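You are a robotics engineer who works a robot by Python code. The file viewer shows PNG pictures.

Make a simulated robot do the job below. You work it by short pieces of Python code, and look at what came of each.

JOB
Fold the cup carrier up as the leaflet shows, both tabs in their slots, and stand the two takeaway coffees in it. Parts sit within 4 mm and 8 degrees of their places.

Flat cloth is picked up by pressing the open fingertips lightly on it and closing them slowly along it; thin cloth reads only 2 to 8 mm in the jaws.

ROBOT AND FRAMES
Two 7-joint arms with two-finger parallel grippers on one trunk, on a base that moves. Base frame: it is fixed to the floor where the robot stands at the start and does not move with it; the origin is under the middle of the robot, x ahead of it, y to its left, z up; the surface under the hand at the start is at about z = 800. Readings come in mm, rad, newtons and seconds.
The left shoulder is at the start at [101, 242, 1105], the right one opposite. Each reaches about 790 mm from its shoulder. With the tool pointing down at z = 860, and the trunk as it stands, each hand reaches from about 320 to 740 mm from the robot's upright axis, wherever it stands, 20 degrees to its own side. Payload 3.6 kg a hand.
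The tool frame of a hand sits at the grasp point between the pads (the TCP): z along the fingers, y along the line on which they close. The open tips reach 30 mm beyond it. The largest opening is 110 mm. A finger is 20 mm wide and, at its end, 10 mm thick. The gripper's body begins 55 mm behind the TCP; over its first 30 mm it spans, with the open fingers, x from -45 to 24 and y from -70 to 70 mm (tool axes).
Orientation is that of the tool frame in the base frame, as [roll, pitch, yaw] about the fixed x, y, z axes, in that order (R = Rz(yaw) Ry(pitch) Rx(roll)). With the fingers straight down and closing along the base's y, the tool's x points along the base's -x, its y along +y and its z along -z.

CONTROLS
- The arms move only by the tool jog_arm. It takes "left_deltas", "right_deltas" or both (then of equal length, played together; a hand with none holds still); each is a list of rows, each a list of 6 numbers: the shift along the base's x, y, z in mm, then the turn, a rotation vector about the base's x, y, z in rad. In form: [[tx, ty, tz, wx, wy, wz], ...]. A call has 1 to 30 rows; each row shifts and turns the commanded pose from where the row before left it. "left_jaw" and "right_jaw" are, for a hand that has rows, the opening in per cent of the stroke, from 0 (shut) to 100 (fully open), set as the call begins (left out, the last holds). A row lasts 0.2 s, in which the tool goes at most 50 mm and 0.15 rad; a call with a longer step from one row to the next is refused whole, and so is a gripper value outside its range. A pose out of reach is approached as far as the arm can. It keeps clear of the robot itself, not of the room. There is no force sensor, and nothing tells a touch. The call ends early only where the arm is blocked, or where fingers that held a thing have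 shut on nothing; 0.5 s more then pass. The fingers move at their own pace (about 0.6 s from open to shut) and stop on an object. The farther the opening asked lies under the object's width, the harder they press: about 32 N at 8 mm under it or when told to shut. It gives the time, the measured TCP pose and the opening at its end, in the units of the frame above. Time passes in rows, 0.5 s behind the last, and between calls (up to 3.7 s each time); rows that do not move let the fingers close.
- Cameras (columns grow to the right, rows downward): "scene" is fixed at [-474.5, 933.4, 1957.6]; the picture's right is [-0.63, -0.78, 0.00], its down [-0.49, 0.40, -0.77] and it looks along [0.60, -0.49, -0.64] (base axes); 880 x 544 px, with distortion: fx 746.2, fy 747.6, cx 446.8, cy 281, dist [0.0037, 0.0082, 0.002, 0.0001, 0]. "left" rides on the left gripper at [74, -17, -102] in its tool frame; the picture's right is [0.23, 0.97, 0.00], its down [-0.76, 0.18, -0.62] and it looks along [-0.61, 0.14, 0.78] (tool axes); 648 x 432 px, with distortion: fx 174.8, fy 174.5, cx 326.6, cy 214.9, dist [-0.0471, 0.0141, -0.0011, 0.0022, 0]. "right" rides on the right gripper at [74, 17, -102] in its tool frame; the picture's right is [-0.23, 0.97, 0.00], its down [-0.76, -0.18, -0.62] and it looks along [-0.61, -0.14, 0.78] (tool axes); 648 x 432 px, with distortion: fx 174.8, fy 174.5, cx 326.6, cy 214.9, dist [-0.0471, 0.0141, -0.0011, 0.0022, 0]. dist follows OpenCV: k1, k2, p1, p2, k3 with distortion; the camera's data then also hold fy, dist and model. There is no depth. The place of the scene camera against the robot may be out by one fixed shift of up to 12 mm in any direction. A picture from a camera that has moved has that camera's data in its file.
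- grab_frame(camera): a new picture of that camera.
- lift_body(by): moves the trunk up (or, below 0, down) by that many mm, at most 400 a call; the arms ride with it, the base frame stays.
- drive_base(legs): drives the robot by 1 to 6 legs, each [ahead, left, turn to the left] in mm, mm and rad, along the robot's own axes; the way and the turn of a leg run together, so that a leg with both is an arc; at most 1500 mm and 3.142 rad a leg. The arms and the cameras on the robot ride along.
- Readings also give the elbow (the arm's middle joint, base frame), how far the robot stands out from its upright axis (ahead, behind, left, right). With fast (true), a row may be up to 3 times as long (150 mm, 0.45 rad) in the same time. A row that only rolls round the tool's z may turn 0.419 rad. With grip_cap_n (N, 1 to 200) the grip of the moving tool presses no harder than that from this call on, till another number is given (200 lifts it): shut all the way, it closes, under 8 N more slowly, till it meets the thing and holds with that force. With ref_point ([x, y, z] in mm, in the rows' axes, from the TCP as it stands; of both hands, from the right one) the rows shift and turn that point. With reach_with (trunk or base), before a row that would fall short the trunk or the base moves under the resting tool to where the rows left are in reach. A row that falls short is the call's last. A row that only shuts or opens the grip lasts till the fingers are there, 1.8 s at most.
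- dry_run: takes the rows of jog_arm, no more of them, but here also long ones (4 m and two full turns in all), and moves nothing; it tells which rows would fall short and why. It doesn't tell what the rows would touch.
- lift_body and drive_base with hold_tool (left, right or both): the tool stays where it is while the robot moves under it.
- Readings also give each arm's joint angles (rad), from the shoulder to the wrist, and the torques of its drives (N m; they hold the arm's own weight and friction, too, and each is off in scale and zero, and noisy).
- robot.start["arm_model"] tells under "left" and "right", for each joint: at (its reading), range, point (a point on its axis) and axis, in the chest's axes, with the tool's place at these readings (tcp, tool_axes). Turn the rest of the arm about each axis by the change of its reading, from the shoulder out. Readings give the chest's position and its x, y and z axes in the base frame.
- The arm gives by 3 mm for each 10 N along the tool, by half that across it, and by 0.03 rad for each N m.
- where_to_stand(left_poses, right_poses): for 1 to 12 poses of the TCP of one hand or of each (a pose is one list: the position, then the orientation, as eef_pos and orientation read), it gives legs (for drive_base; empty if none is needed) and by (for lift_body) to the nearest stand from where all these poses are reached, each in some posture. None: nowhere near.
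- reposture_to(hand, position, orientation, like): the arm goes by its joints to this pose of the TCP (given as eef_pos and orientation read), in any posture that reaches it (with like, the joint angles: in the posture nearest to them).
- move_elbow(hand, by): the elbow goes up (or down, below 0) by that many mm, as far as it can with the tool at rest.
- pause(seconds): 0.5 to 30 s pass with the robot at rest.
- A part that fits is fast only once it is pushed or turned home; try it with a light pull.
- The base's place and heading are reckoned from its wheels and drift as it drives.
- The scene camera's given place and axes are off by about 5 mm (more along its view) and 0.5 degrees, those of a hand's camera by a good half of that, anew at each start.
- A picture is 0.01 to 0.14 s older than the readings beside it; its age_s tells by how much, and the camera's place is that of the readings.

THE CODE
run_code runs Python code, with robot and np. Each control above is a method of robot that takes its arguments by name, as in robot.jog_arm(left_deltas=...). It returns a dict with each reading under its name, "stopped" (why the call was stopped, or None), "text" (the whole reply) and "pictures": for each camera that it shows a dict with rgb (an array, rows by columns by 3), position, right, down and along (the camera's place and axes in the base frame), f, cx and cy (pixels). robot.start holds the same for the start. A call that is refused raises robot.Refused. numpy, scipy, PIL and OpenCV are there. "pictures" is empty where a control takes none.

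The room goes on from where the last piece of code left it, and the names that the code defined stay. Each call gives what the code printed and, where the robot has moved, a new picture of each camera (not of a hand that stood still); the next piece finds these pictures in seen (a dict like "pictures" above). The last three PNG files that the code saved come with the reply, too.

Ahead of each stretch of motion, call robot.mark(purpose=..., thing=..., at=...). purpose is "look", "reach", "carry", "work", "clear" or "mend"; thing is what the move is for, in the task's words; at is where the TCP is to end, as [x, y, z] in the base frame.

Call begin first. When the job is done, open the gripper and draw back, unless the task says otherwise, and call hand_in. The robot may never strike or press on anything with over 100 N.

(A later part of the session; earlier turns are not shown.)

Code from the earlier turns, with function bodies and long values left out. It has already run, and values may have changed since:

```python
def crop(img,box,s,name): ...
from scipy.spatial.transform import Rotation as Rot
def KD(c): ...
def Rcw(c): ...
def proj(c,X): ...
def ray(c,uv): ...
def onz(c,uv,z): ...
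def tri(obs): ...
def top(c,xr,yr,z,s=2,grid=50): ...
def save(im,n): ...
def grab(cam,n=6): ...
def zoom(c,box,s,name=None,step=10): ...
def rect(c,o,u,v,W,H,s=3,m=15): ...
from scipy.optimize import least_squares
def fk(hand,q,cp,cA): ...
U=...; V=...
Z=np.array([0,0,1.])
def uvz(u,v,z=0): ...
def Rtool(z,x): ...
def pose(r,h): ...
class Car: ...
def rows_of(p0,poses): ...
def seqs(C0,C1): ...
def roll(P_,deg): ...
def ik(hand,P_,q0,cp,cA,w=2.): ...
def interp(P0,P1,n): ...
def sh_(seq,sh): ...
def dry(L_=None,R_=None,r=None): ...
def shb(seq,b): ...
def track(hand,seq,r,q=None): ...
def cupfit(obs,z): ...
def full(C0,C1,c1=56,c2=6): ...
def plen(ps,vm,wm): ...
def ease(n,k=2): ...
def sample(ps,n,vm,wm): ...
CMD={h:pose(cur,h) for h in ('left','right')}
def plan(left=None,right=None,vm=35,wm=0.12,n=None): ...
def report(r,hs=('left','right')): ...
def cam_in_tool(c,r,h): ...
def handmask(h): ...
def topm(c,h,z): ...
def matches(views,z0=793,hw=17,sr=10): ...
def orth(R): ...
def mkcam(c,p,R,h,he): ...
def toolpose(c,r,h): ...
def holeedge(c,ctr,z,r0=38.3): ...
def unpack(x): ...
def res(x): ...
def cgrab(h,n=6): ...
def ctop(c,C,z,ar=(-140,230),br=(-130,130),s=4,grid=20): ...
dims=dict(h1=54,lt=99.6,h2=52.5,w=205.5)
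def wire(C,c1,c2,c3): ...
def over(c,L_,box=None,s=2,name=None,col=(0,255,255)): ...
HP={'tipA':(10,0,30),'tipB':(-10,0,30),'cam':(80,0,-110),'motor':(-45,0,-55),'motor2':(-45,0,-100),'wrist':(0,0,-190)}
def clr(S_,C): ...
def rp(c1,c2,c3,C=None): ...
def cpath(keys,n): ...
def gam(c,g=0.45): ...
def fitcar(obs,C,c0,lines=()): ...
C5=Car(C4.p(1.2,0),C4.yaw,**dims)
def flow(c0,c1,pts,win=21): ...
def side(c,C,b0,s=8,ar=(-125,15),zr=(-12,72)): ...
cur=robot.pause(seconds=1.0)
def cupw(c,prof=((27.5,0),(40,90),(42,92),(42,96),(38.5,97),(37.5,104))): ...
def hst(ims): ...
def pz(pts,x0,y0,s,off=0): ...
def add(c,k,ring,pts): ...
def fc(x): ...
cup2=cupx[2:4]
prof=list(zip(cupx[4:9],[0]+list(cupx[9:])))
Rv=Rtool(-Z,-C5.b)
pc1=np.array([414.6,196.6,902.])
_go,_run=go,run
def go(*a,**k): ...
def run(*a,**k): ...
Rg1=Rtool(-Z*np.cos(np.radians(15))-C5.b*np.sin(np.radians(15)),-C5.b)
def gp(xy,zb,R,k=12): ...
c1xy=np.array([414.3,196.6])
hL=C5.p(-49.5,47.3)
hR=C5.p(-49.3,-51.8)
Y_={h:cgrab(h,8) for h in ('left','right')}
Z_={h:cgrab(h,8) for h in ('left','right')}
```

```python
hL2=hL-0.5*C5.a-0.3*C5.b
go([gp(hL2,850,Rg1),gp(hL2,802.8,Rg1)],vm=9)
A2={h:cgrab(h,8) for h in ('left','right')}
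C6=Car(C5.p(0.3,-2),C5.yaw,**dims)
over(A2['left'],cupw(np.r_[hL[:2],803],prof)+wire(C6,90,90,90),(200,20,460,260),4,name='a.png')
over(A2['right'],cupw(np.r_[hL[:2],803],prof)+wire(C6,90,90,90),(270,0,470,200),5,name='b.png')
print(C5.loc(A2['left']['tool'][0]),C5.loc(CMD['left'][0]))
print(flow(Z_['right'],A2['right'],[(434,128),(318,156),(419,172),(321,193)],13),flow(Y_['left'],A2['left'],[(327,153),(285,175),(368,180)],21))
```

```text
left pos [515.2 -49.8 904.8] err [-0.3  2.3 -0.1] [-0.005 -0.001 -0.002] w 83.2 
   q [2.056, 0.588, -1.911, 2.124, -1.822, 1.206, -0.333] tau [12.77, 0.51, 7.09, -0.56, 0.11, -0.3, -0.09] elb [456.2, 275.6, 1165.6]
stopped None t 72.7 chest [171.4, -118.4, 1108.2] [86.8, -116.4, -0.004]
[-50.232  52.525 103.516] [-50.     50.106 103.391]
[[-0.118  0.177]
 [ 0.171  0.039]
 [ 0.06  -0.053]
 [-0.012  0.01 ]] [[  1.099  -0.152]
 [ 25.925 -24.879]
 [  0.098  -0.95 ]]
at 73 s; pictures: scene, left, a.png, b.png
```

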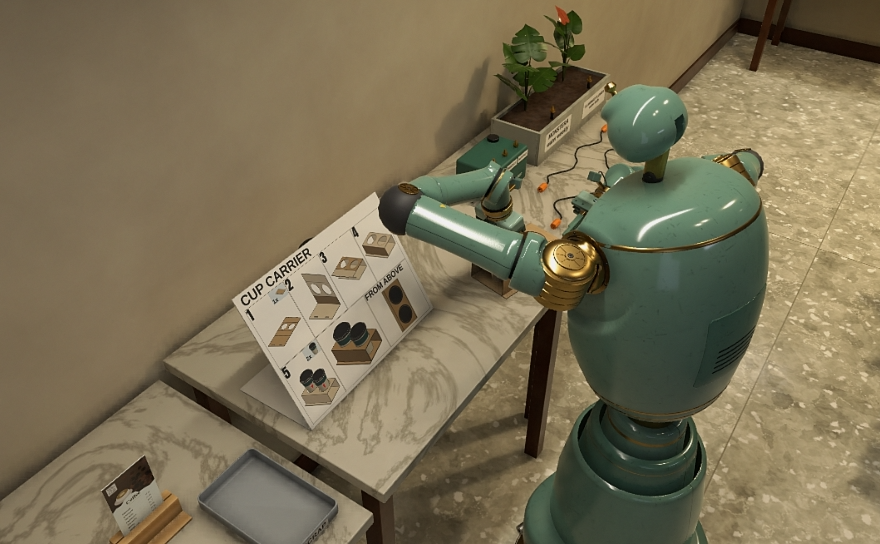

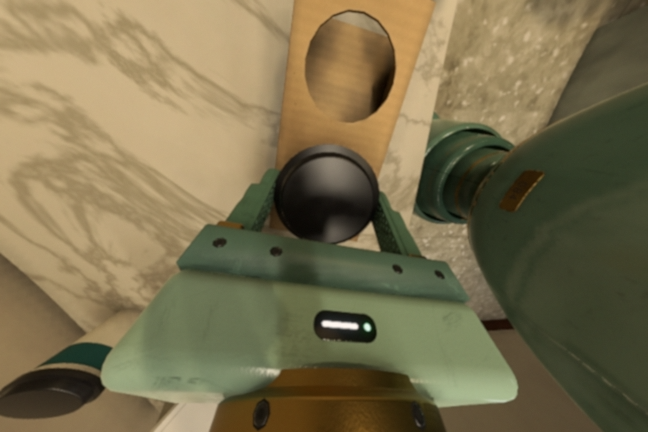

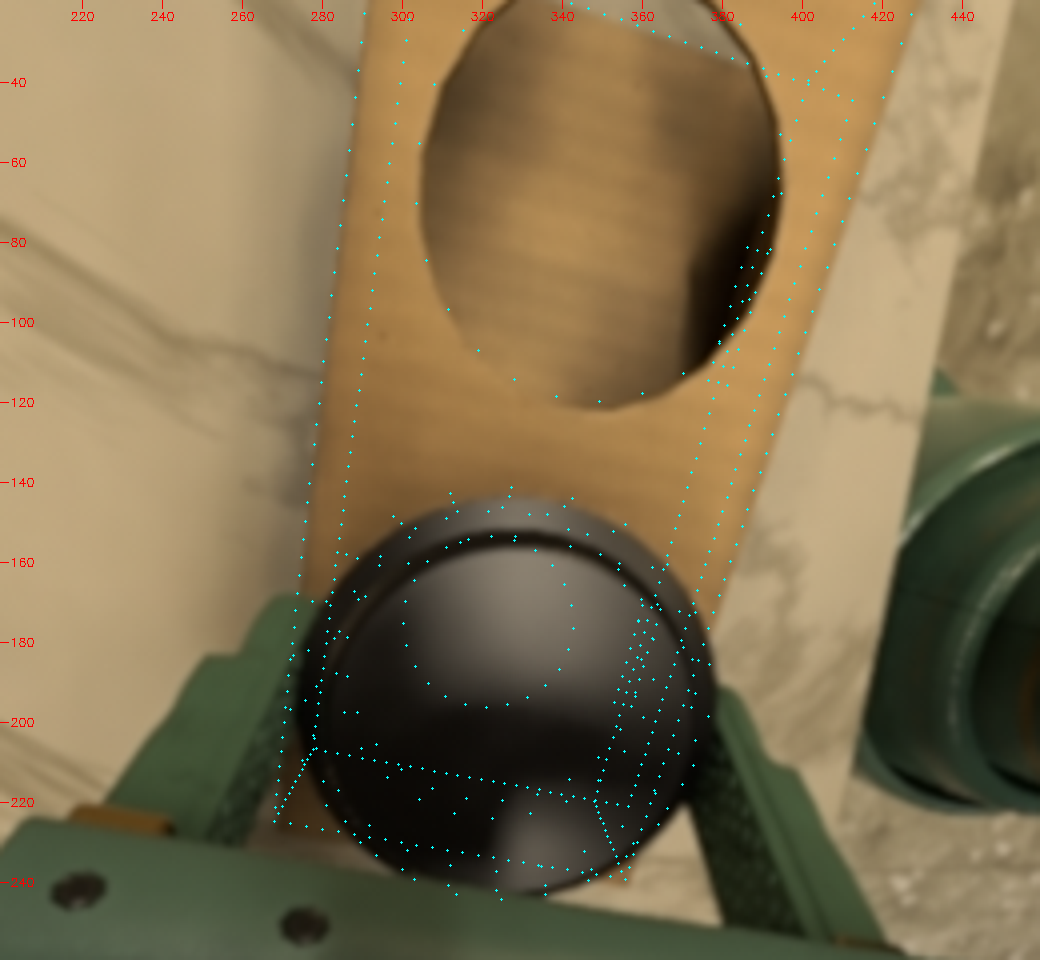

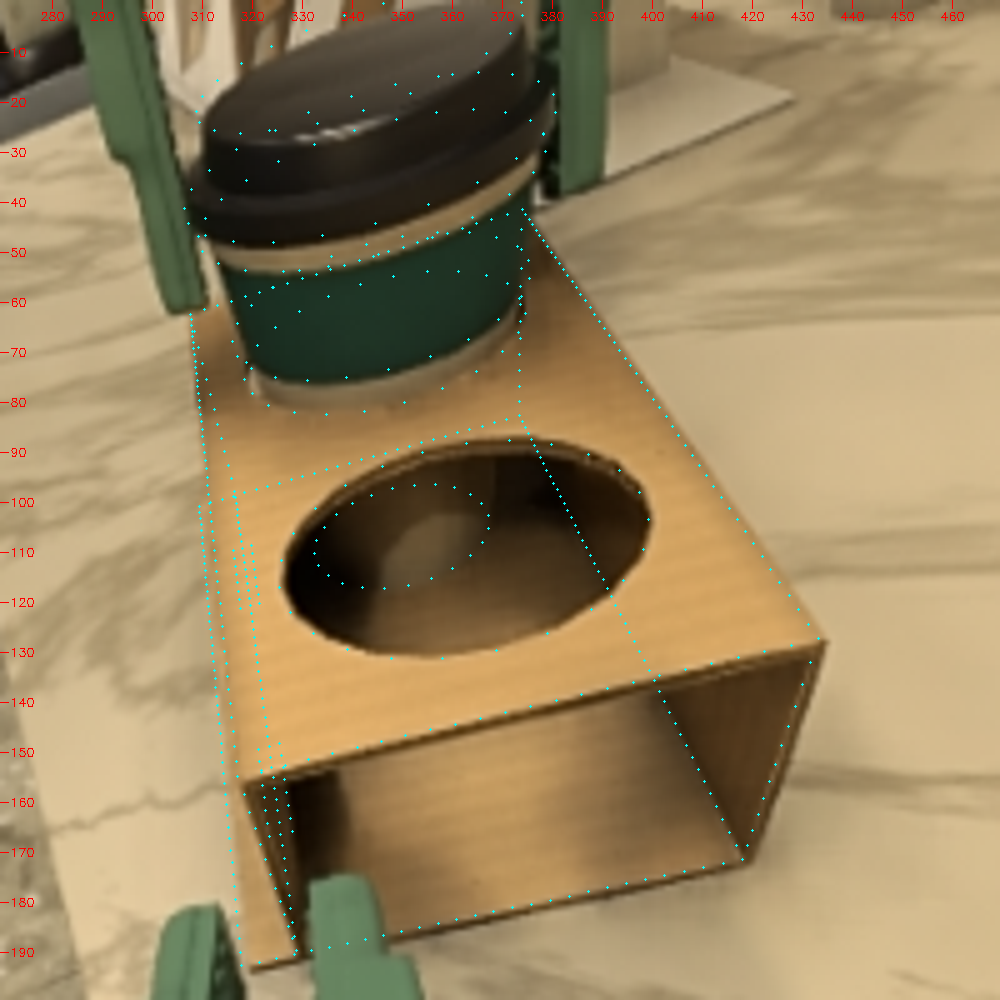

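```python
def tobase(seq,b,r):
    x,y,h=r['robot x, y, heading'];Q=Rot.from_euler('z',h-np.radians(b[2])).as_matrix()
    return [(Q@(p-np.r_[b[0],b[1],0])+np.r_[x,y,0],Q@R) for p,R in seq]
def frombase(X,b,r):
    x,y,h=r['robot x, y, heading'];Q=Rot.from_euler('z',np.radians(b[2])-h).as_matrix();return (np.array(X)-np.r_[x,y,0])@Q.T+np.r_[b[0],b[1],0]
def Rt(tilt,psi):
    t,p=np.radians([tilt,psi]);h=np.array([np.cos(p),np.sin(p),0]);return Rtool(h*np.sin(t)-Z*np.cos(t),h)
LFP=np.array([uvz(550+t*155,v,803+t*257) for t in np.linspace(0,1,16) for v in np.linspace(-20,405,30)])
def armclear(seq,b,r,hand='right',pre=()):
    q=np.array(r[hand+'_joint angles']);cp=np.array(r['chest position']);cA=r['chest axes'];c=pose(r,hand)
    for P_ in list(pre)+tobase(seq,b,r):
        for pp in interp(c,P_,2): q,e=ik(hand,pp,q,cp,cA)
        c=P_;t,R,pts=fk(hand,q,cp,cA);Wd=frombase([pts[1],pts[3],pts[5],t],b,r)
        d=[np.linalg.norm(np.linspace(Wd[i],Wd[i+1],12)[:,None]-LFP[None],axis=2).min().round() for i in range(3)]
        print(np.round(q,2),round(e,1),'elb',Wd[1].round(),'wr',Wd[2].round(),'leaflet',d)
park=(np.array([540,-300,1000.]),Rt(45,62))
Rc2=Rt(45,100)
seq2=[gp(cup2-150*V[:2],880,Rc2),gp(cup2-55*V[:2],855,Rc2),gp(cup2,800,Rc2),gp(cup2-150*V[:2],860,Rc2),gp([650,-110],885,Rt(45,85)),gp(hR,868,Rt(45,80)),gp(hR,803,Rt(45,80))]
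for b in [(130,-60,35),(120,-50,40),(140,-40,28),(140,-70,38)]:
    print(b,'u',np.round(np.array(b[:2])@U[:2]),dry(None,[park]+tobase(seq2,b,cur),cur))
armclear(seq2,(130,-60,35),cur,pre=[park])
```

```text
(130, -60, 35) u 106.0 right hand would fall short: row 7, 8 (row 7: joint 4 at its end (1 is at the shoulder); short by 85.0 mm and 0.07 rad; the last pose is in reach with the trunk moved by 100.0 mm; with reach_with the robot looks for a place from which the rows are in reach)
(120, -50, 40) u 100.0 right hand would fall short: row 7, 8 (row 7: joint 4 at its end (1 is at the shoulder); short by 73.0 mm and 0.052 rad; the last pose is in reach with the trunk moved by 100.0 mm; with reach_with the robot looks for a place from which the rows are in reach)
(140, -40, 28) u 122.0 right hand would fall short: row 7, 8 (row 7: joint 4 at its end (1 is at the shoulder); short by 77.0 mm and 0.052 rad; the last pose is in reach with the trunk moved by 100.0 mm; with reach_with the robot looks for a place from which the rows are in reach)
(140, -70, 38) u 113.0 right hand would fall short: row 7, 8 (row 7: joint 4 at its end (1 is at the shoulder); short by 102.0 mm and 0.07 rad; the last pose is in reach with the trunk moved by 100.0 mm; with reach_with the robot looks for a place from which the rows are in reach)
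[ 1.37  1.23 -0.97  2.32 -1.84  1.2  -0.37] 0.0 elb [ 620. -363. 1066.] wr [ 623.  -82. 1134.] leaflet [np.float64(475.0), np.float64(289.0), np.float64(130.0)]
[ 1.57  0.73 -1.1   1.17 -1.73  1.44 -1.22] 0.1 elb [ 665. -212. 1059.] wr [ 846.    7. 1113.] leaflet [np.float64(397.0), np.float64(255.0), np.float64(173.0)]
[ 1.56  0.5  -1.13  1.04 -1.79  1.33 -1.12] 0.0 elb [ 658. -141. 1049.] wr [ 817.   98. 1088.] leaflet [np.float64(326.0), np.float64(170.0), np.float64(136.0)]
[ 1.51  0.32 -1.13  0.85 -1.8   1.22 -1.15] 0.0 elb [ 638.  -89. 1028.] wr [ 801.  150. 1033.] leaflet [np.float64(271.0), np.float64(128.0), np.float64(130.0)]
[ 1.52  0.73 -1.09  1.17 -1.72  1.41 -1.23] 0.0 elb [ 663. -213. 1049.] wr [ 846.    7. 1093.] leaflet [np.float64(396.0), np.float64(251.0), np.float64(182.0)]
[ 1.47  1.91 -1.26  2.34 -1.32  0.93 -0.86] 0.0 elb [ 472. -489. 1138.] wr [ 638. -252. 1118.] leaflet [np.float64(476.0), np.float64(448.0), np.float64(294.0)]
[ 1.39  2.31 -1.45  2.48 -0.91  0.94 -1.42] 57.6 elb [ 359. -503. 1182.] wr [ 570. -327. 1089.] leaflet [np.float64(476.0), np.float64(520.0), np.float64(354.0)]
[ 0.99  2.19 -1.57  2.48 -0.44  0.47 -1.92] 46.9 elb [ 423. -484. 1217.] wr [ 550. -325. 1011.] leaflet [np.float64(476.0), np.float64(502.0), np.float64(335.0)]
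at 73 s; pictures: scene
```

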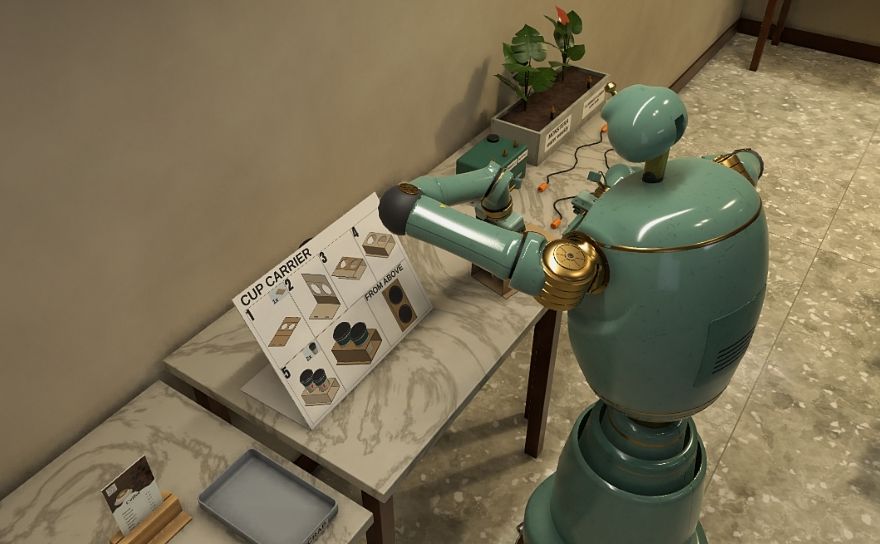

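```python
Rc2=Rt(45,96)
def mk2(psi): return [gp(cup2-150*V[:2],880,Rc2),gp(cup2-55*V[:2],855,Rc2),gp(cup2,800,Rc2),gp(cup2-150*V[:2],860,Rc2),gp([650,-110],880,Rt(45,(psi+96)/2)),gp(hR,868,Rt(45,psi)),gp(hR,803,Rt(45,psi)),gp(hR,803,Rt(45,psi),110)]
for b in [(115,-45,32),(120,-30,28),(105,-60,38),(130,-10,22)]:
  for psi in (110,120):
    print(b,psi,'u',np.round(np.array(b[:2])@U[:2]),dry(None,[park]+tobase(mk2(psi),b,cur),cur))
armclear(mk2(118),(120,-30,28),cur,pre=[park])
```

```text
(115, -45, 32) 110 u 96.0 every row is in reach
(115, -45, 32) 120 u 96.0 every row is in reach
(120, -30, 28) 110 u 106.0 every row is in reach
(120, -30, 28) 120 u 106.0 every row is in reach
(105, -60, 38) 110 u 82.0 every row is in reach
(105, -60, 38) 120 u 82.0 every row is in reach
(130, -10, 22) 110 u 121.0 every row is in reach
(130, -10, 22) 120 u 121.0 every row is in reach
[ 1.37  1.23 -0.97  2.32 -1.84  1.2  -0.37] 0.0 elb [ 569. -390. 1066.] wr [ 607. -112. 1134.] leaflet [np.float64(488.0), np.float64(320.0), np.float64(157.0)]
[ 1.6   0.58 -1.12  1.05 -1.74  1.44 -1.24] 0.1 elb [ 637. -199. 1063.] wr [ 836.    5. 1113.] leaflet [np.float64(385.0), np.float64(250.0), np.float64(173.0)]
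[ 1.59  0.35 -1.15  0.92 -1.79  1.33 -1.14] 0.0 elb [ 628. -128. 1054.] wr [ 808.   96. 1088.] leaflet [np.float64(314.0), np.float64(163.0), np.float64(131.0)]
[ 1.54  0.16 -1.15  0.71 -1.8   1.22 -1.19] 0.0 elb [ 607.  -74. 1035.] wr [ 791.  149. 1033.] leaflet [np.float64(259.0), np.float64(118.0), np.float64(122.0)]
[ 1.57  0.58 -1.12  1.05 -1.74  1.41 -1.25] 0.0 elb [ 635. -199. 1053.] wr [ 836.    5. 1093.] leaflet [np.float64(383.0), np.float64(246.0), np.float64(181.0)]
[ 1.36  1.58 -1.1   2.02 -1.27  1.37 -1.47] 0.0 elb [ 496. -460. 1106.] wr [ 692. -247. 1113.] leaflet [np.float64(488.0), np.float64(441.0), np.float64(294.0)]
[ 1.37  1.93 -1.25  2.38 -1.13  1.32 -1.72] 0.0 elb [ 405. -496. 1147.] wr [ 591. -280. 1101.] leaflet [np.float64(488.0), np.float64(475.0), np.float64(335.0)]
[ 1.28  1.87 -1.42  2.35 -1.17  1.13 -1.77] 0.0 elb [ 424. -492. 1140.] wr [ 591. -280. 1036.] leaflet [np.float64(488.0), np.float64(460.0), np.float64(320.0)]
[ 1.34  2.   -1.25  2.18 -1.12  1.54 -2.02] 0.0 elb [ 387. -499. 1159.] wr [ 624. -341. 1106.] leaflet [np.float64(488.0), np.float64(533.0), np.float64(392.0)]
at 73 s; pictures: scene
```

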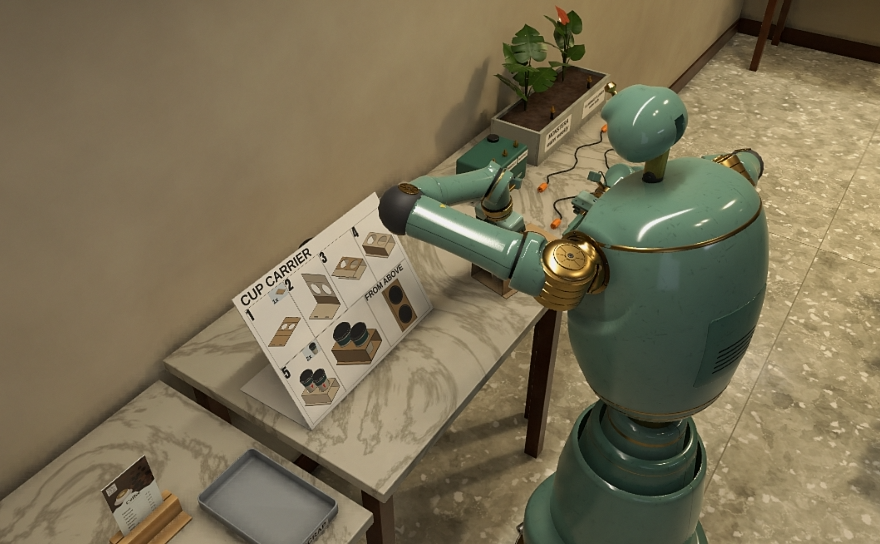

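```python
pl0,Rl0=CMD['left']
robot.mark(purpose="clear",thing="near takeaway coffee",at=[500,0,1000])
run([CMD['left']],None,left_jaw=100)
assert cur['left_gripper_width']>100
B2={h:cgrab(h,8) for h in ('left','right')}
CMD['right']=(CMD['right'][0]+[0.5,-1.3,0.6],Rot.from_rotvec([0.006,0.003,-0.004]).as_matrix()@CMD['right'][1])
go([(pl0-50*Rl0[:,2],Rl0),(np.array([500,0,1000.]),Rl0)],[(np.array([500,-285,915.]),Rt(60,88)),(np.array([590,-330,1000.]),Rt(45,65))],vm=25,right_jaw=100)
C2_={h:cgrab(h,8) for h in ('left','right')};stC2=cur
over(B2['right'],cupw(np.r_[hL[:2],803],prof)+wire(C6,90,90,90),(270,0,470,200),5,name='a.png')
x,y,h=cur['robot x, y, heading'];dth=np.radians(31)-h
dxy=Rot.from_euler('z',-h).as_matrix()[:2,:2]@(np.array([118,-40])-[x,y])
Mx=np.array([[np.sin(dth),-(1-np.cos(dth))],[1-np.cos(dth),np.sin(dth)]])/dth
leg=list(map(float,np.r_[np.linalg.solve(Mx,dxy),dth]));print(leg)
```

```text
left pos [514.3 -49.5 904.2] err [-1.2  2.6 -0.7] [-0.005 -0.001 -0.002] w 110.1 
   q [2.054, 0.588, -1.913, 2.126, -1.822, 1.206, -0.332] tau [12.28, -0.67, 6.33, -0.58, -0.01, -0.27, -0.07] elb [458.9, 275.1, 1165.0]
stopped None t 73.4 chest [171.1, -118.4, 1108.2] [86.8, -116.4, -0.004]
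left pos [499.    1.4 999. ] err [-1.   1.4 -1. ] [-0.005 -0.001 -0.002] w 110.1 
   q [2.274, 0.789, -1.829, 2.206, -1.613, 1.401, -0.545] tau [10.62, -2.09, 5.86, -2.37, 0.06, -0.16, -0.05] elb [404.3, 324.2, 1208.4]
right pos [ 590.6 -330.3  998.9] err [ 0.6 -0.3 -1.1] [ 0.004 -0.004  0.005] w 110.0 
   q [1.419, 1.196, -1.026, 2.07, -1.698, 1.229, -0.682] tau [9.37, 3.81, 7.6, 0.67, 0.23, -0.61, -0.14] elb [324.7, -641.5, 1068.3]
stopped None t 75.9 chest [171.1, -118.4, 1108.5] [86.7, -116.4, -0.004]
[51.077950293382756, 66.17392341417478, 0.5450520681182421]
at 76 s; pictures: scene, right, left, a.png
```

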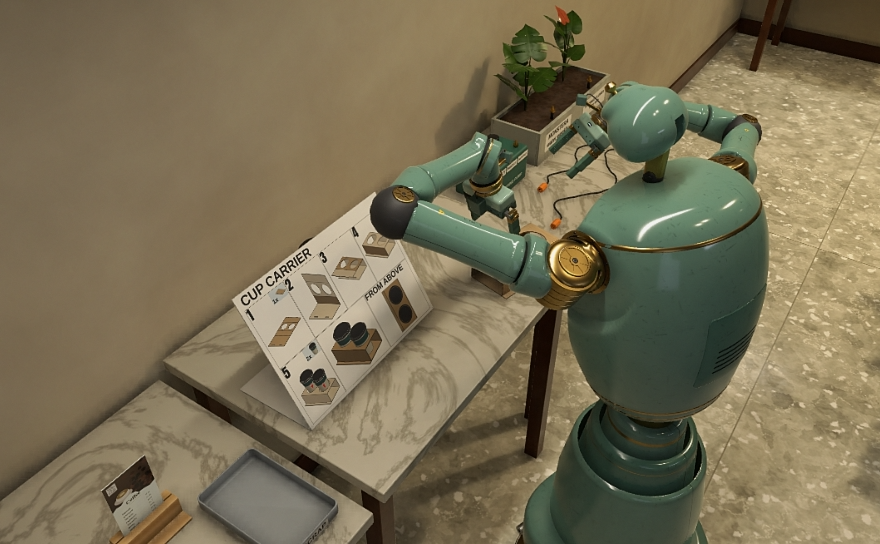

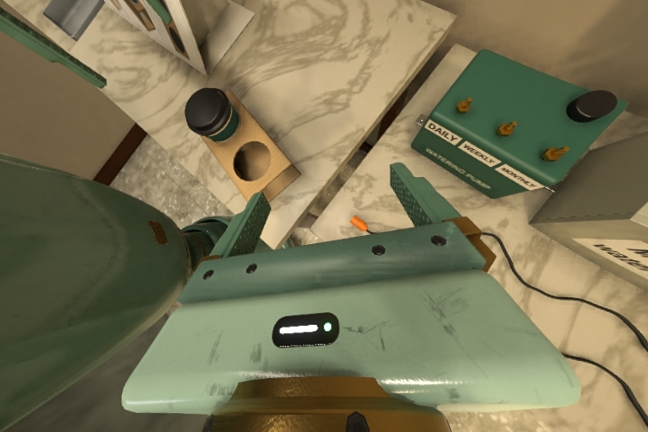

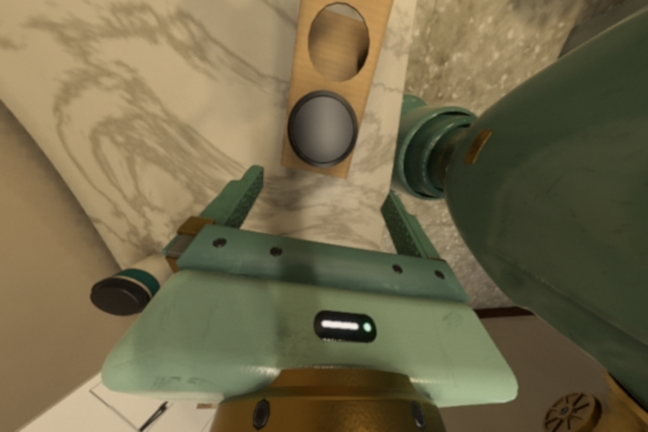

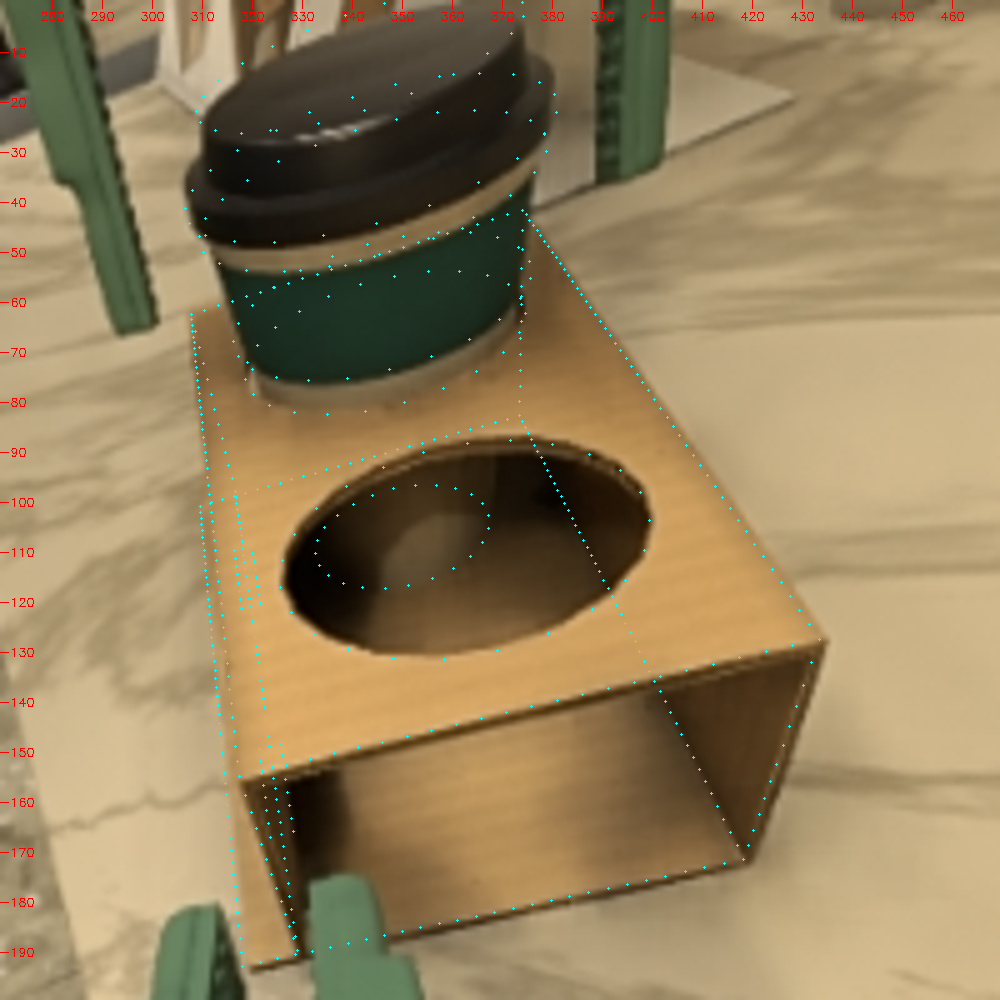

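```python
robot.mark(purpose="reach",thing="far takeaway coffee",at=list(gp(cup2,800,Rc2)[0]))
cur=robot.drive_base(legs=[leg]);print(cur['text'])
D2={h:cgrab(h,8) for h in ('left','right')}
CMD={h:D2[h]['tool'] for h in D2}
LW=[[uvz(550,-18,803),uvz(703,-18,1058),uvz(703,402,1058),uvz(550,402,803),uvz(550,-18,803)]]
over(D2['right'],cupw(cup2,prof)+cupw(np.r_[hL[:2],803],prof)+wire(C6,90,90,90)+LW,name='a.png')
over(D2['left'],cupw(cup2,prof)+cupw(np.r_[hL[:2],803],prof)+wire(C6,90,90,90)+LW,name='b.png')
```

```text
clock: 78.3
left_eef_pos: [407.0, 275.6, 999.7]
left_orientation: [3.141, -0.266, -0.94]
left_gripper_width: 110.1
left_joint angles: [2.274, 0.789, -1.829, 2.206, -1.613, 1.401, -0.545]
left_joint torques: [11.34, -1.77, 5.95, -2.07, 0.09, -0.19, -0.05]
left_elbow: [158.0, 502.1, 1209.7]
right_eef_pos: [658.7, 39.3, 998.9]
right_orientation: [3.134, -0.792, 1.694]
right_gripper_width: 110.0
right_joint angles: [1.417, 1.196, -1.026, 2.072, -1.696, 1.227, -0.682]
right_joint torques: [10.61, 3.15, 7.46, 0.82, 0.35, -0.52, -0.17]
right_elbow: [591.8, -362.3, 1068.5]
trunk travel left (down, up): [-223.0, 541.0]
robot x, y, heading: [121.0, -43.4, 0.552]
stands out: [573.0, 313.0, 511.0, 596.0]
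chest position: [190.5, 0.7, 1110.0]
chest axes: [[0.8296, 0.5106, -0.226], [-0.5241, 0.8517, 0.0002], [0.1926, 0.1182, 0.9741]]
at 78 s; pictures: scene, right, left, a.png, b.png
```

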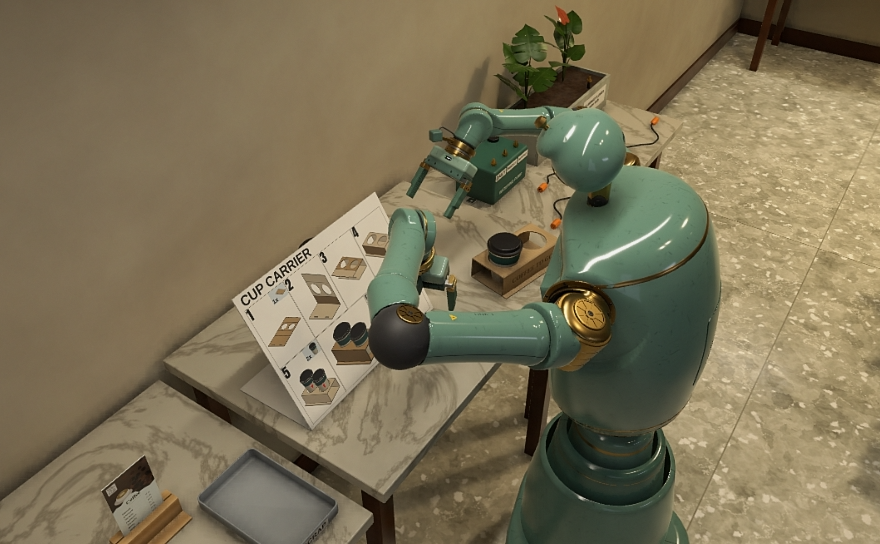

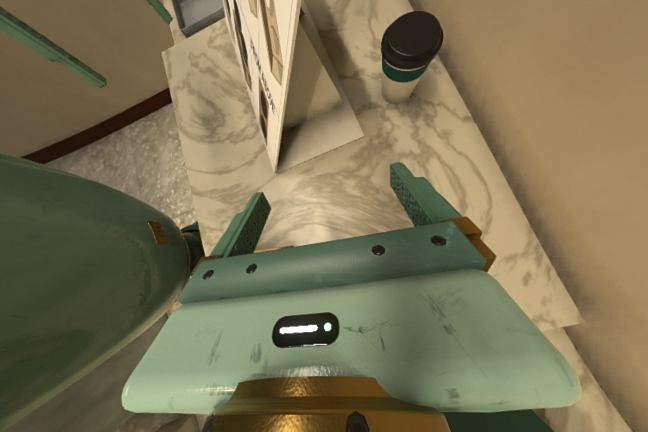

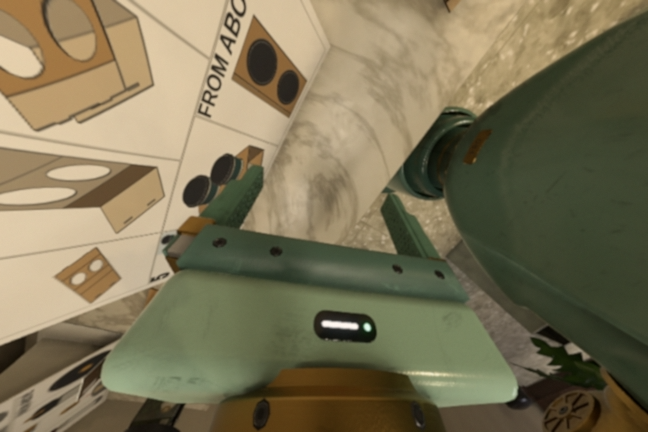

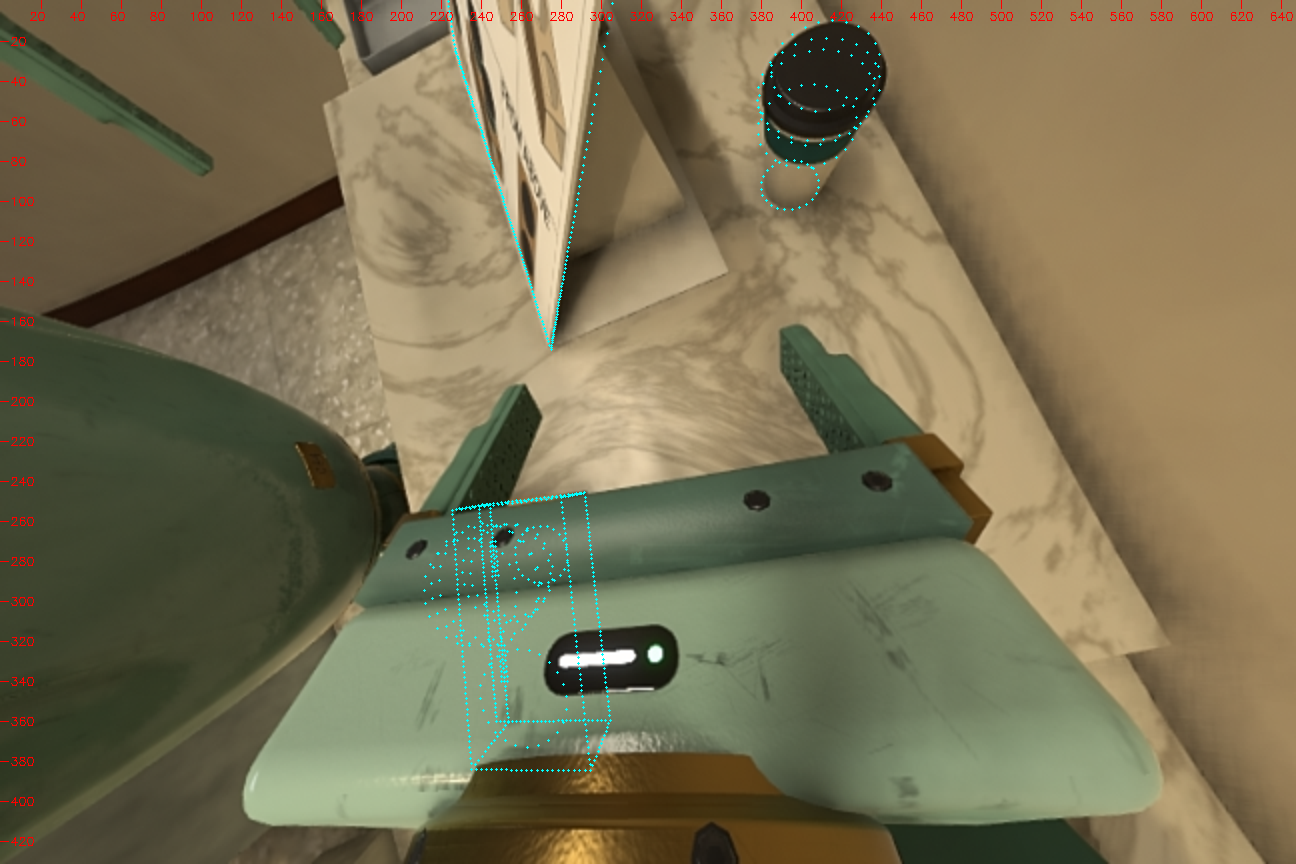

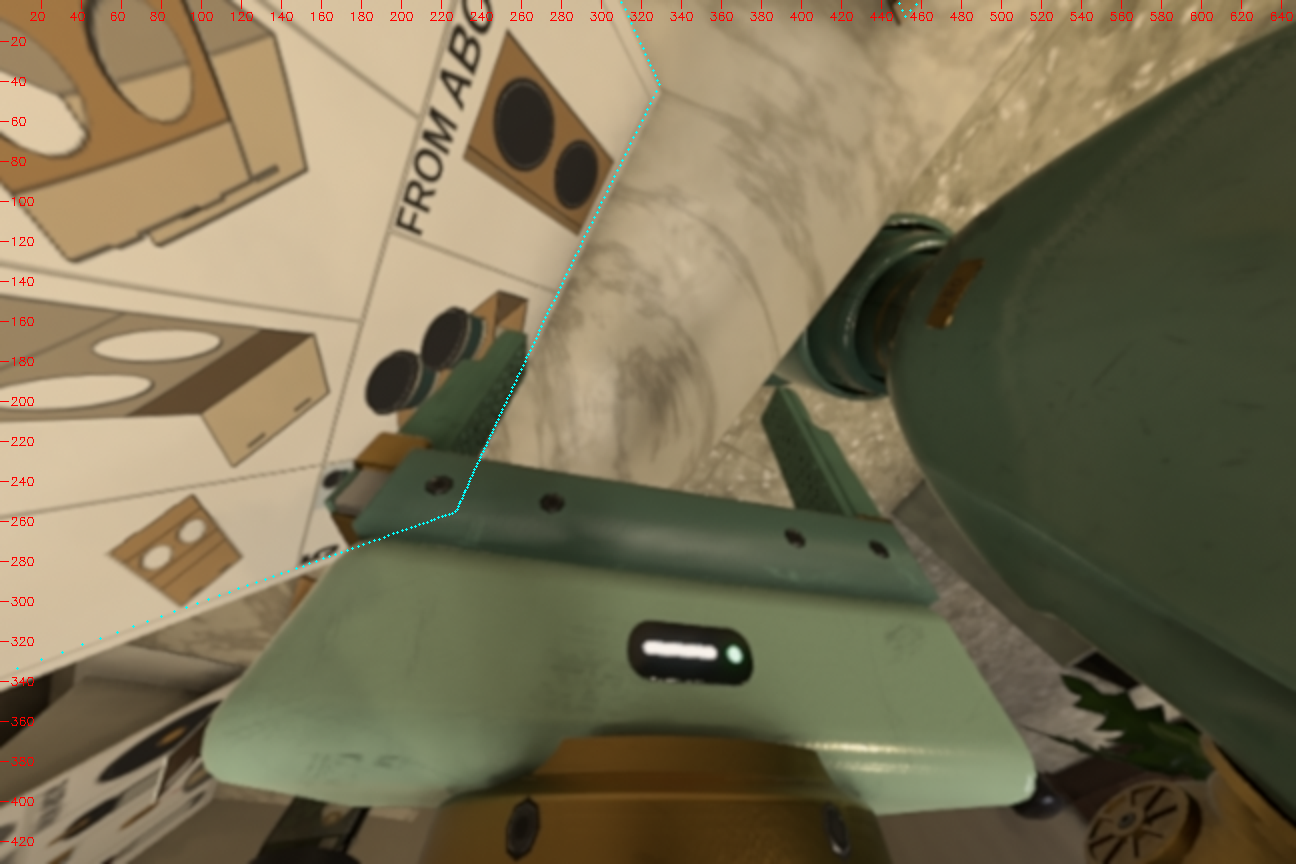

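```python
def fitlid(c,xy,zb=800):
    g=c['rgb'].astype(float);uv0=proj(c,[xy[0],xy[1],zb+97])[0]
    m=((g.max(2)<95)&(g[...,1]<g[...,0]+6)&(g[...,0]<g[...,2]*1.6+10)).astype(np.uint8)
    return m
print(onz(D2['right'],[(582,322),(440,68)],800)@U)
X=onz(D2['right'],[(420,10),(442,36),(400,16),(386,37),(407,54),(430,50)],902)
s_=least_squares(lambda p:np.linalg.norm(X[:,:2]-p[:2],axis=1)-p[2],np.r_[X[:,:2].mean(0),36]);print(s_.x)
c2xy=s_.x[:2]
assert np.linalg.norm(c2xy-cup2)<12
w=[(np.array([755,135,985.]),Rc2),gp(c2xy,800,Rc2,90)]
S_=plan(None,w,vm=28)['right']
pts=np.array([p+R@np.array(v) for p,R in S_ for v in list(HP.values())+[(x,y,z) for x in (-10,10) for y in (-70,70) for z in (30,-50)]])
print('leaflet clearance',np.linalg.norm(pts[:,None]-LFP[None],axis=2).min(),'max u',(pts@U).max())
assert np.linalg.norm(pts[:,None]-LFP[None],axis=2).min()>45
go(None,w,vm=28)
E2={'right':cgrab('right',8)}
over(E2['right'],cupw(c2xy,prof),(220,80,440,260),5,name='a.png')
```

```text
[919.5   922.629]
[780.262 291.262  35.661]
leaflet clearance 53.21434449876479 max u 893.2870769063935
right pos [787.5 228.2 953.5] err [ 0.6  0.2 -0.6] [-0.002 -0.003  0.005] w 110.0 
   q [1.581, 0.456, -1.166, 1.03, -1.782, 1.288, -1.061] tau [17.35, 0.96, 6.38, 2.27, 0.3, -0.45, -0.05] elb [633.5, -143.1, 1052.3]
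stopped None t 81.0 chest [190.5, 0.9, 1109.9] [121.0, -43.5, 0.552]
at 81 s; pictures: scene, right, a.png
```

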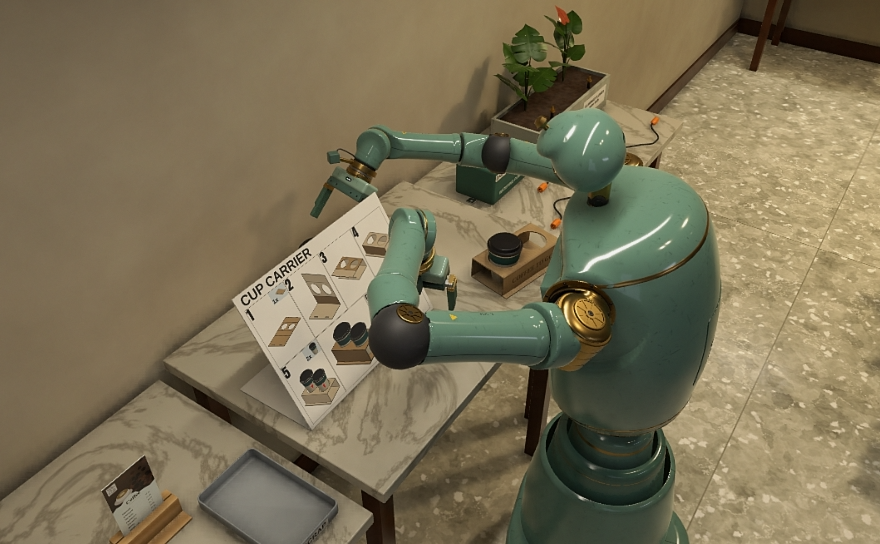

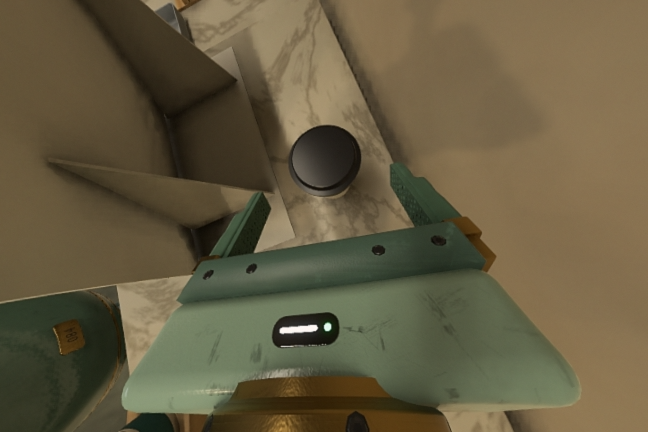

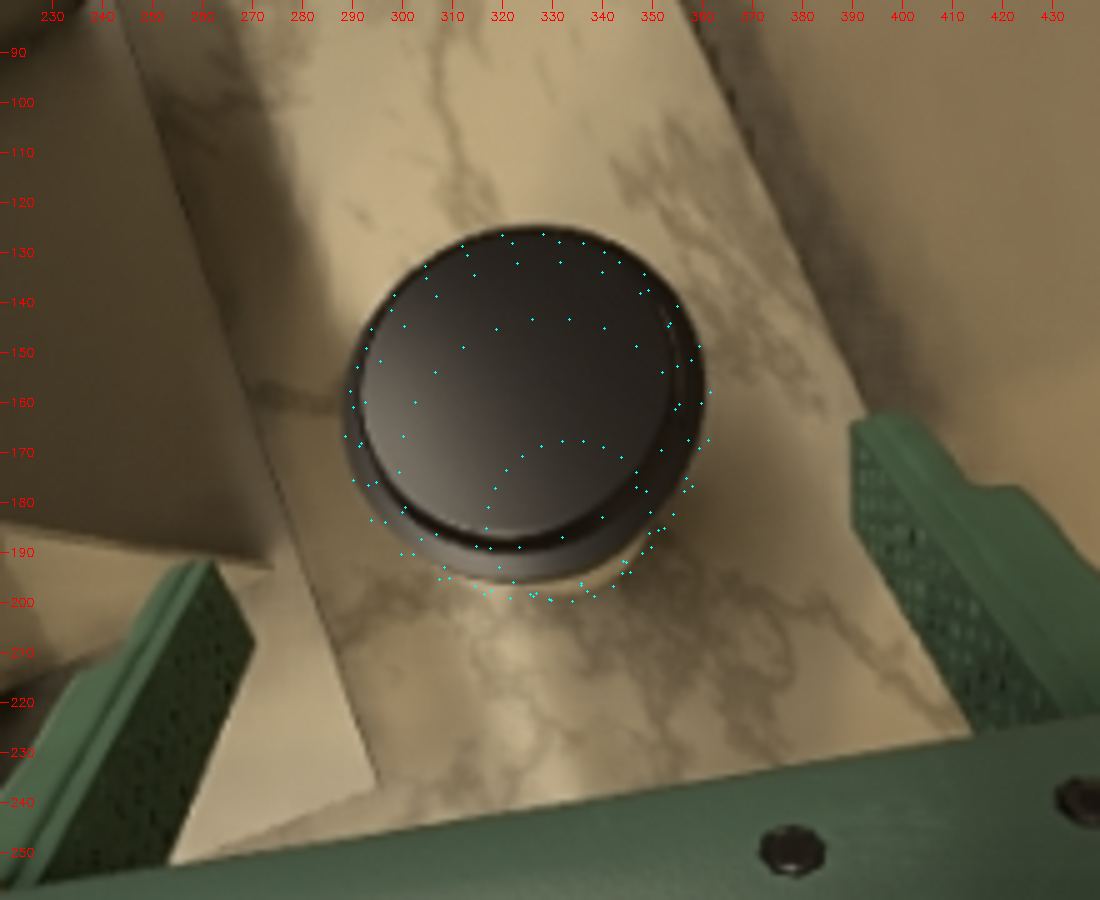

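```python
X=onz(E2['right'],pz([(341,420),(365,510),(430,567),(520,583),(620,552),(685,480),(707,385),(690,305)],220,80,5),892)
s_=least_squares(lambda p:np.linalg.norm(X[:,:2]-p[:2],axis=1)-p[2],np.r_[X[:,:2].mean(0),42]);print(s_.x,s_.fun)
assert np.linalg.norm(s_.x[:2]-c2xy)<5
c2xy=s_.x[:2]
CMD['right']=(CMD['right'][0]+[0.4,0.1,-0.4],CMD['right'][1])
go(None,[gp(c2xy,800,Rc2)],vm=18)
print(cgrab('right',1)['tool'][0])
run(None,[CMD['right']],right_jaw=0,grip_cap_n=15)
F2={'right':cgrab('right',8)};print(F2['right']['tool'][0],CMD['right'][0])
over(F2['right'],cupw(c2xy,prof),(220,100,440,280),5,name='a.png')
```

```text
[779.936 293.559  42.458] [-0.569  0.364  0.368 -0.18   0.151 -0.275 -0.574  0.716]
right pos [779.8 285.9 899.7] err [-1.   0.8  0.7] [-0.    -0.003  0.003] w 110.0 
   q [1.541, 0.227, -1.171, 0.724, -1.765, 1.192, -1.169] tau [19.49, -0.15, 4.53, 2.51, 0.43, -0.38, -0.05] elb [613.1, -73.6, 1036.9]
stopped None t 82.8 chest [190.6, 0.8, 1109.9] [121.0, -43.5, 0.552]
[780.167 285.287 899.699]
right pos [781.  286.3 899.8] err [0.2 1.2 0.8] [-0.003  0.     0.003] w 82.8 
   q [1.546, 0.222, -1.173, 0.709, -1.761, 1.203, -1.178] tau [19.76, -0.08, 4.96, 1.93, 0.42, -0.43, -0.1] elb [613.3, -70.2, 1039.2]
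stopped None t 84.7 chest [190.5, 0.9, 1109.9] [121.0, -43.5, 0.552]
[781.06  285.869 900.007] [780.823 285.12  898.985]
at 85 s; pictures: scene, right, a.png
```

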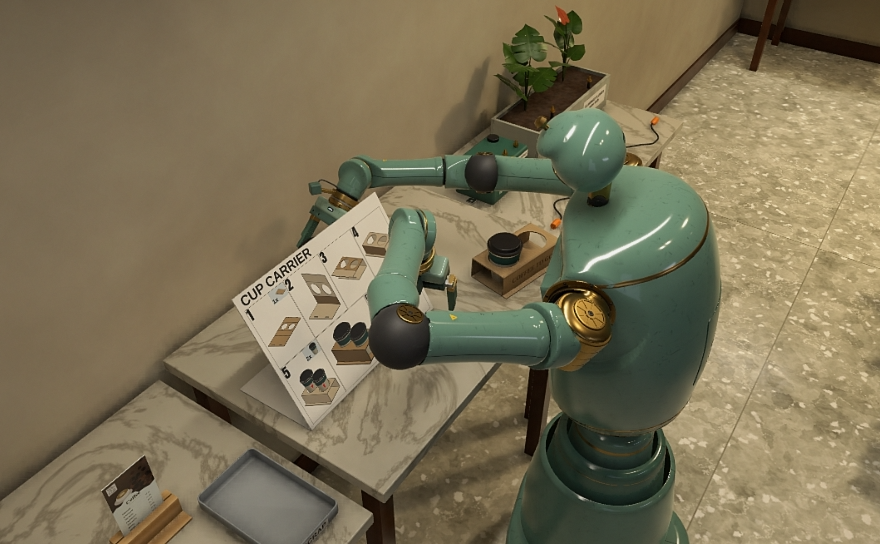

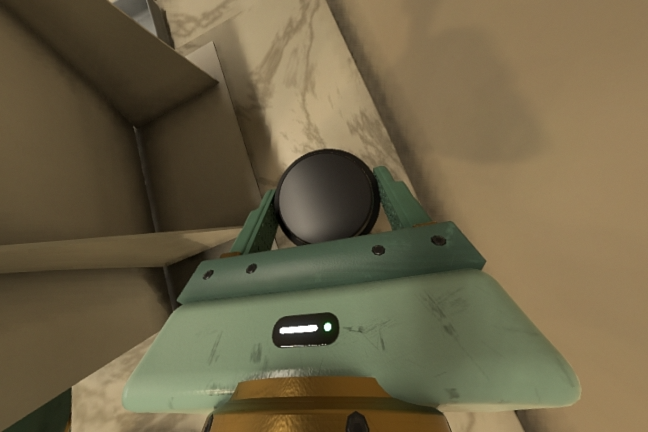

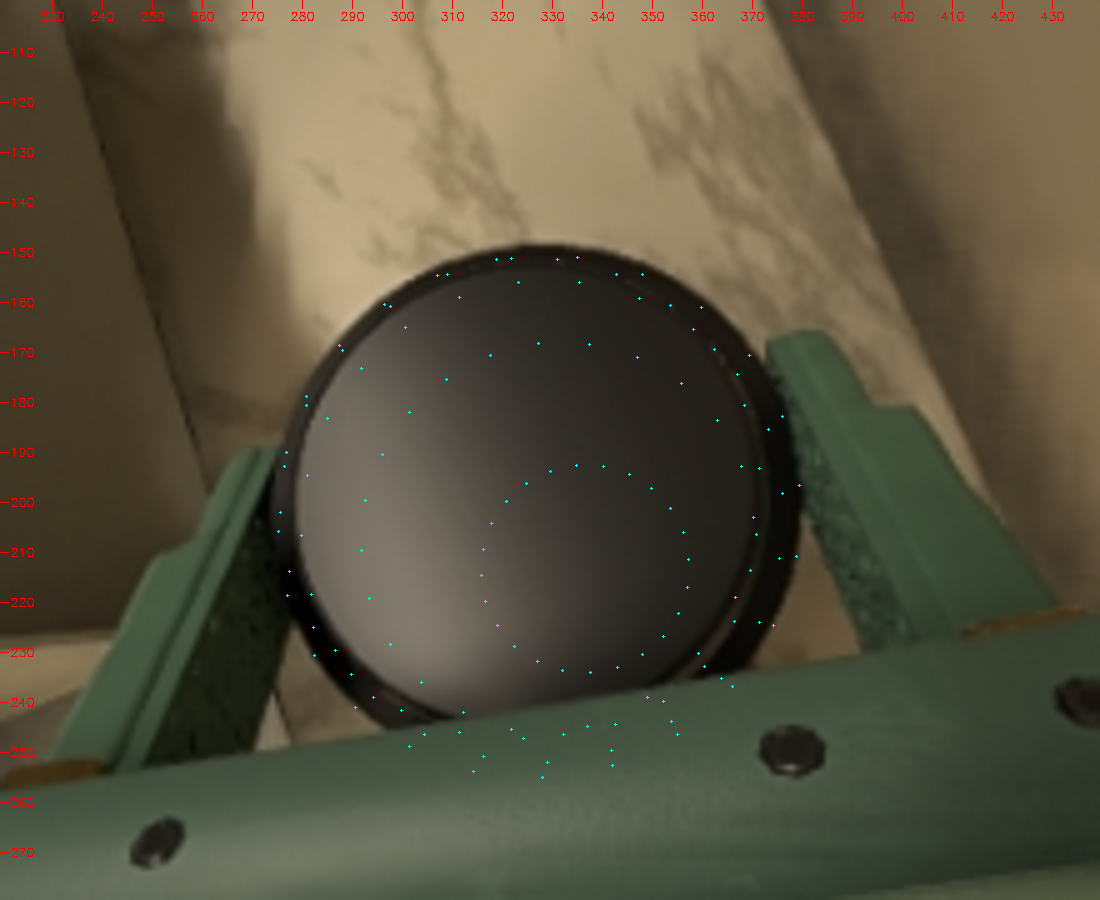

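```python
Rp=Rt(45,116)
w=[gp(c2xy-6*V[:2],820,Rc2),gp(c2xy-90*V[:2]-8*U[:2],860,Rc2),gp([770,70],880,Rt(45,99)),gp([635,-120],882,Rt(45,110)),gp(hR,869,Rp)]
S_=plan(None,w,vm=28)['right'];print(len(S_))
pts=np.array([p+R@np.array(v) for p,R in S_ for v in list(HP.values())+[(x,y,z) for x in (-10,10) for y in (-58,58) for z in (30,-50)]])
cc=np.array([p+12*R[:,2] for p,R in S_])
d1=np.linalg.norm(pts[:,None]-LFP[None],axis=2).min();d2=np.linalg.norm(cc[:,None,:2]-LFP[None,:,:2],axis=2).min();d3=np.linalg.norm(cc[:,:2]-hL[:2],axis=1).min()
print(d1,d2,d3,(pts@U).max());assert d1>45 and d2>80 and d3>95
robot.mark(purpose="carry",thing="far takeaway coffee",at=list(gp(hR,803,Rp)[0]))
go(None,w,vm=28)
G2={h:cgrab(h,8) for h in ('left','right')};G2['scene']=grab('scene',8)
over(G2['right'],cupw(np.r_[hR[:2],869],prof)[3:]+cupw(np.r_[hL[:2],803],prof)[3:]+wire(C6,90,90,90),(220,40,440,260),5,name='a.png')
save(ctop(G2['right'],C6,857,ar=(-130,30),br=(-110,150),s=5,grid=10),'b.png')
zoom(G2['scene'],(460,170,580,305),8,'c.png')
print(C6.loc(G2['right']['tool'][0]+12*Rp[:,2]))
```

```text
24
78.5102667770447 119.56718993344293 99.10020181614162 892.8658950095061
right pos [ 526.  -160.8  966.1] err [-2.1  0.5 -1.9] [0.003 0.001 0.002] w 82.8 
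   q [1.285, 2.047, -1.227, 2.421, -1.044, 1.222, -1.728] tau [2.02, 5.83, 6.31, -0.24, 1.03, 0.09, -0.25] elb [399.5, -494.0, 1171.3]
stopped None t 89.9 chest [190.8, 1.2, 1108.8] [121.0, -43.5, 0.552]
[-51.333 -49.472 157.261]
at 90 s; pictures: scene, right, a.png, b.png, c.png
```

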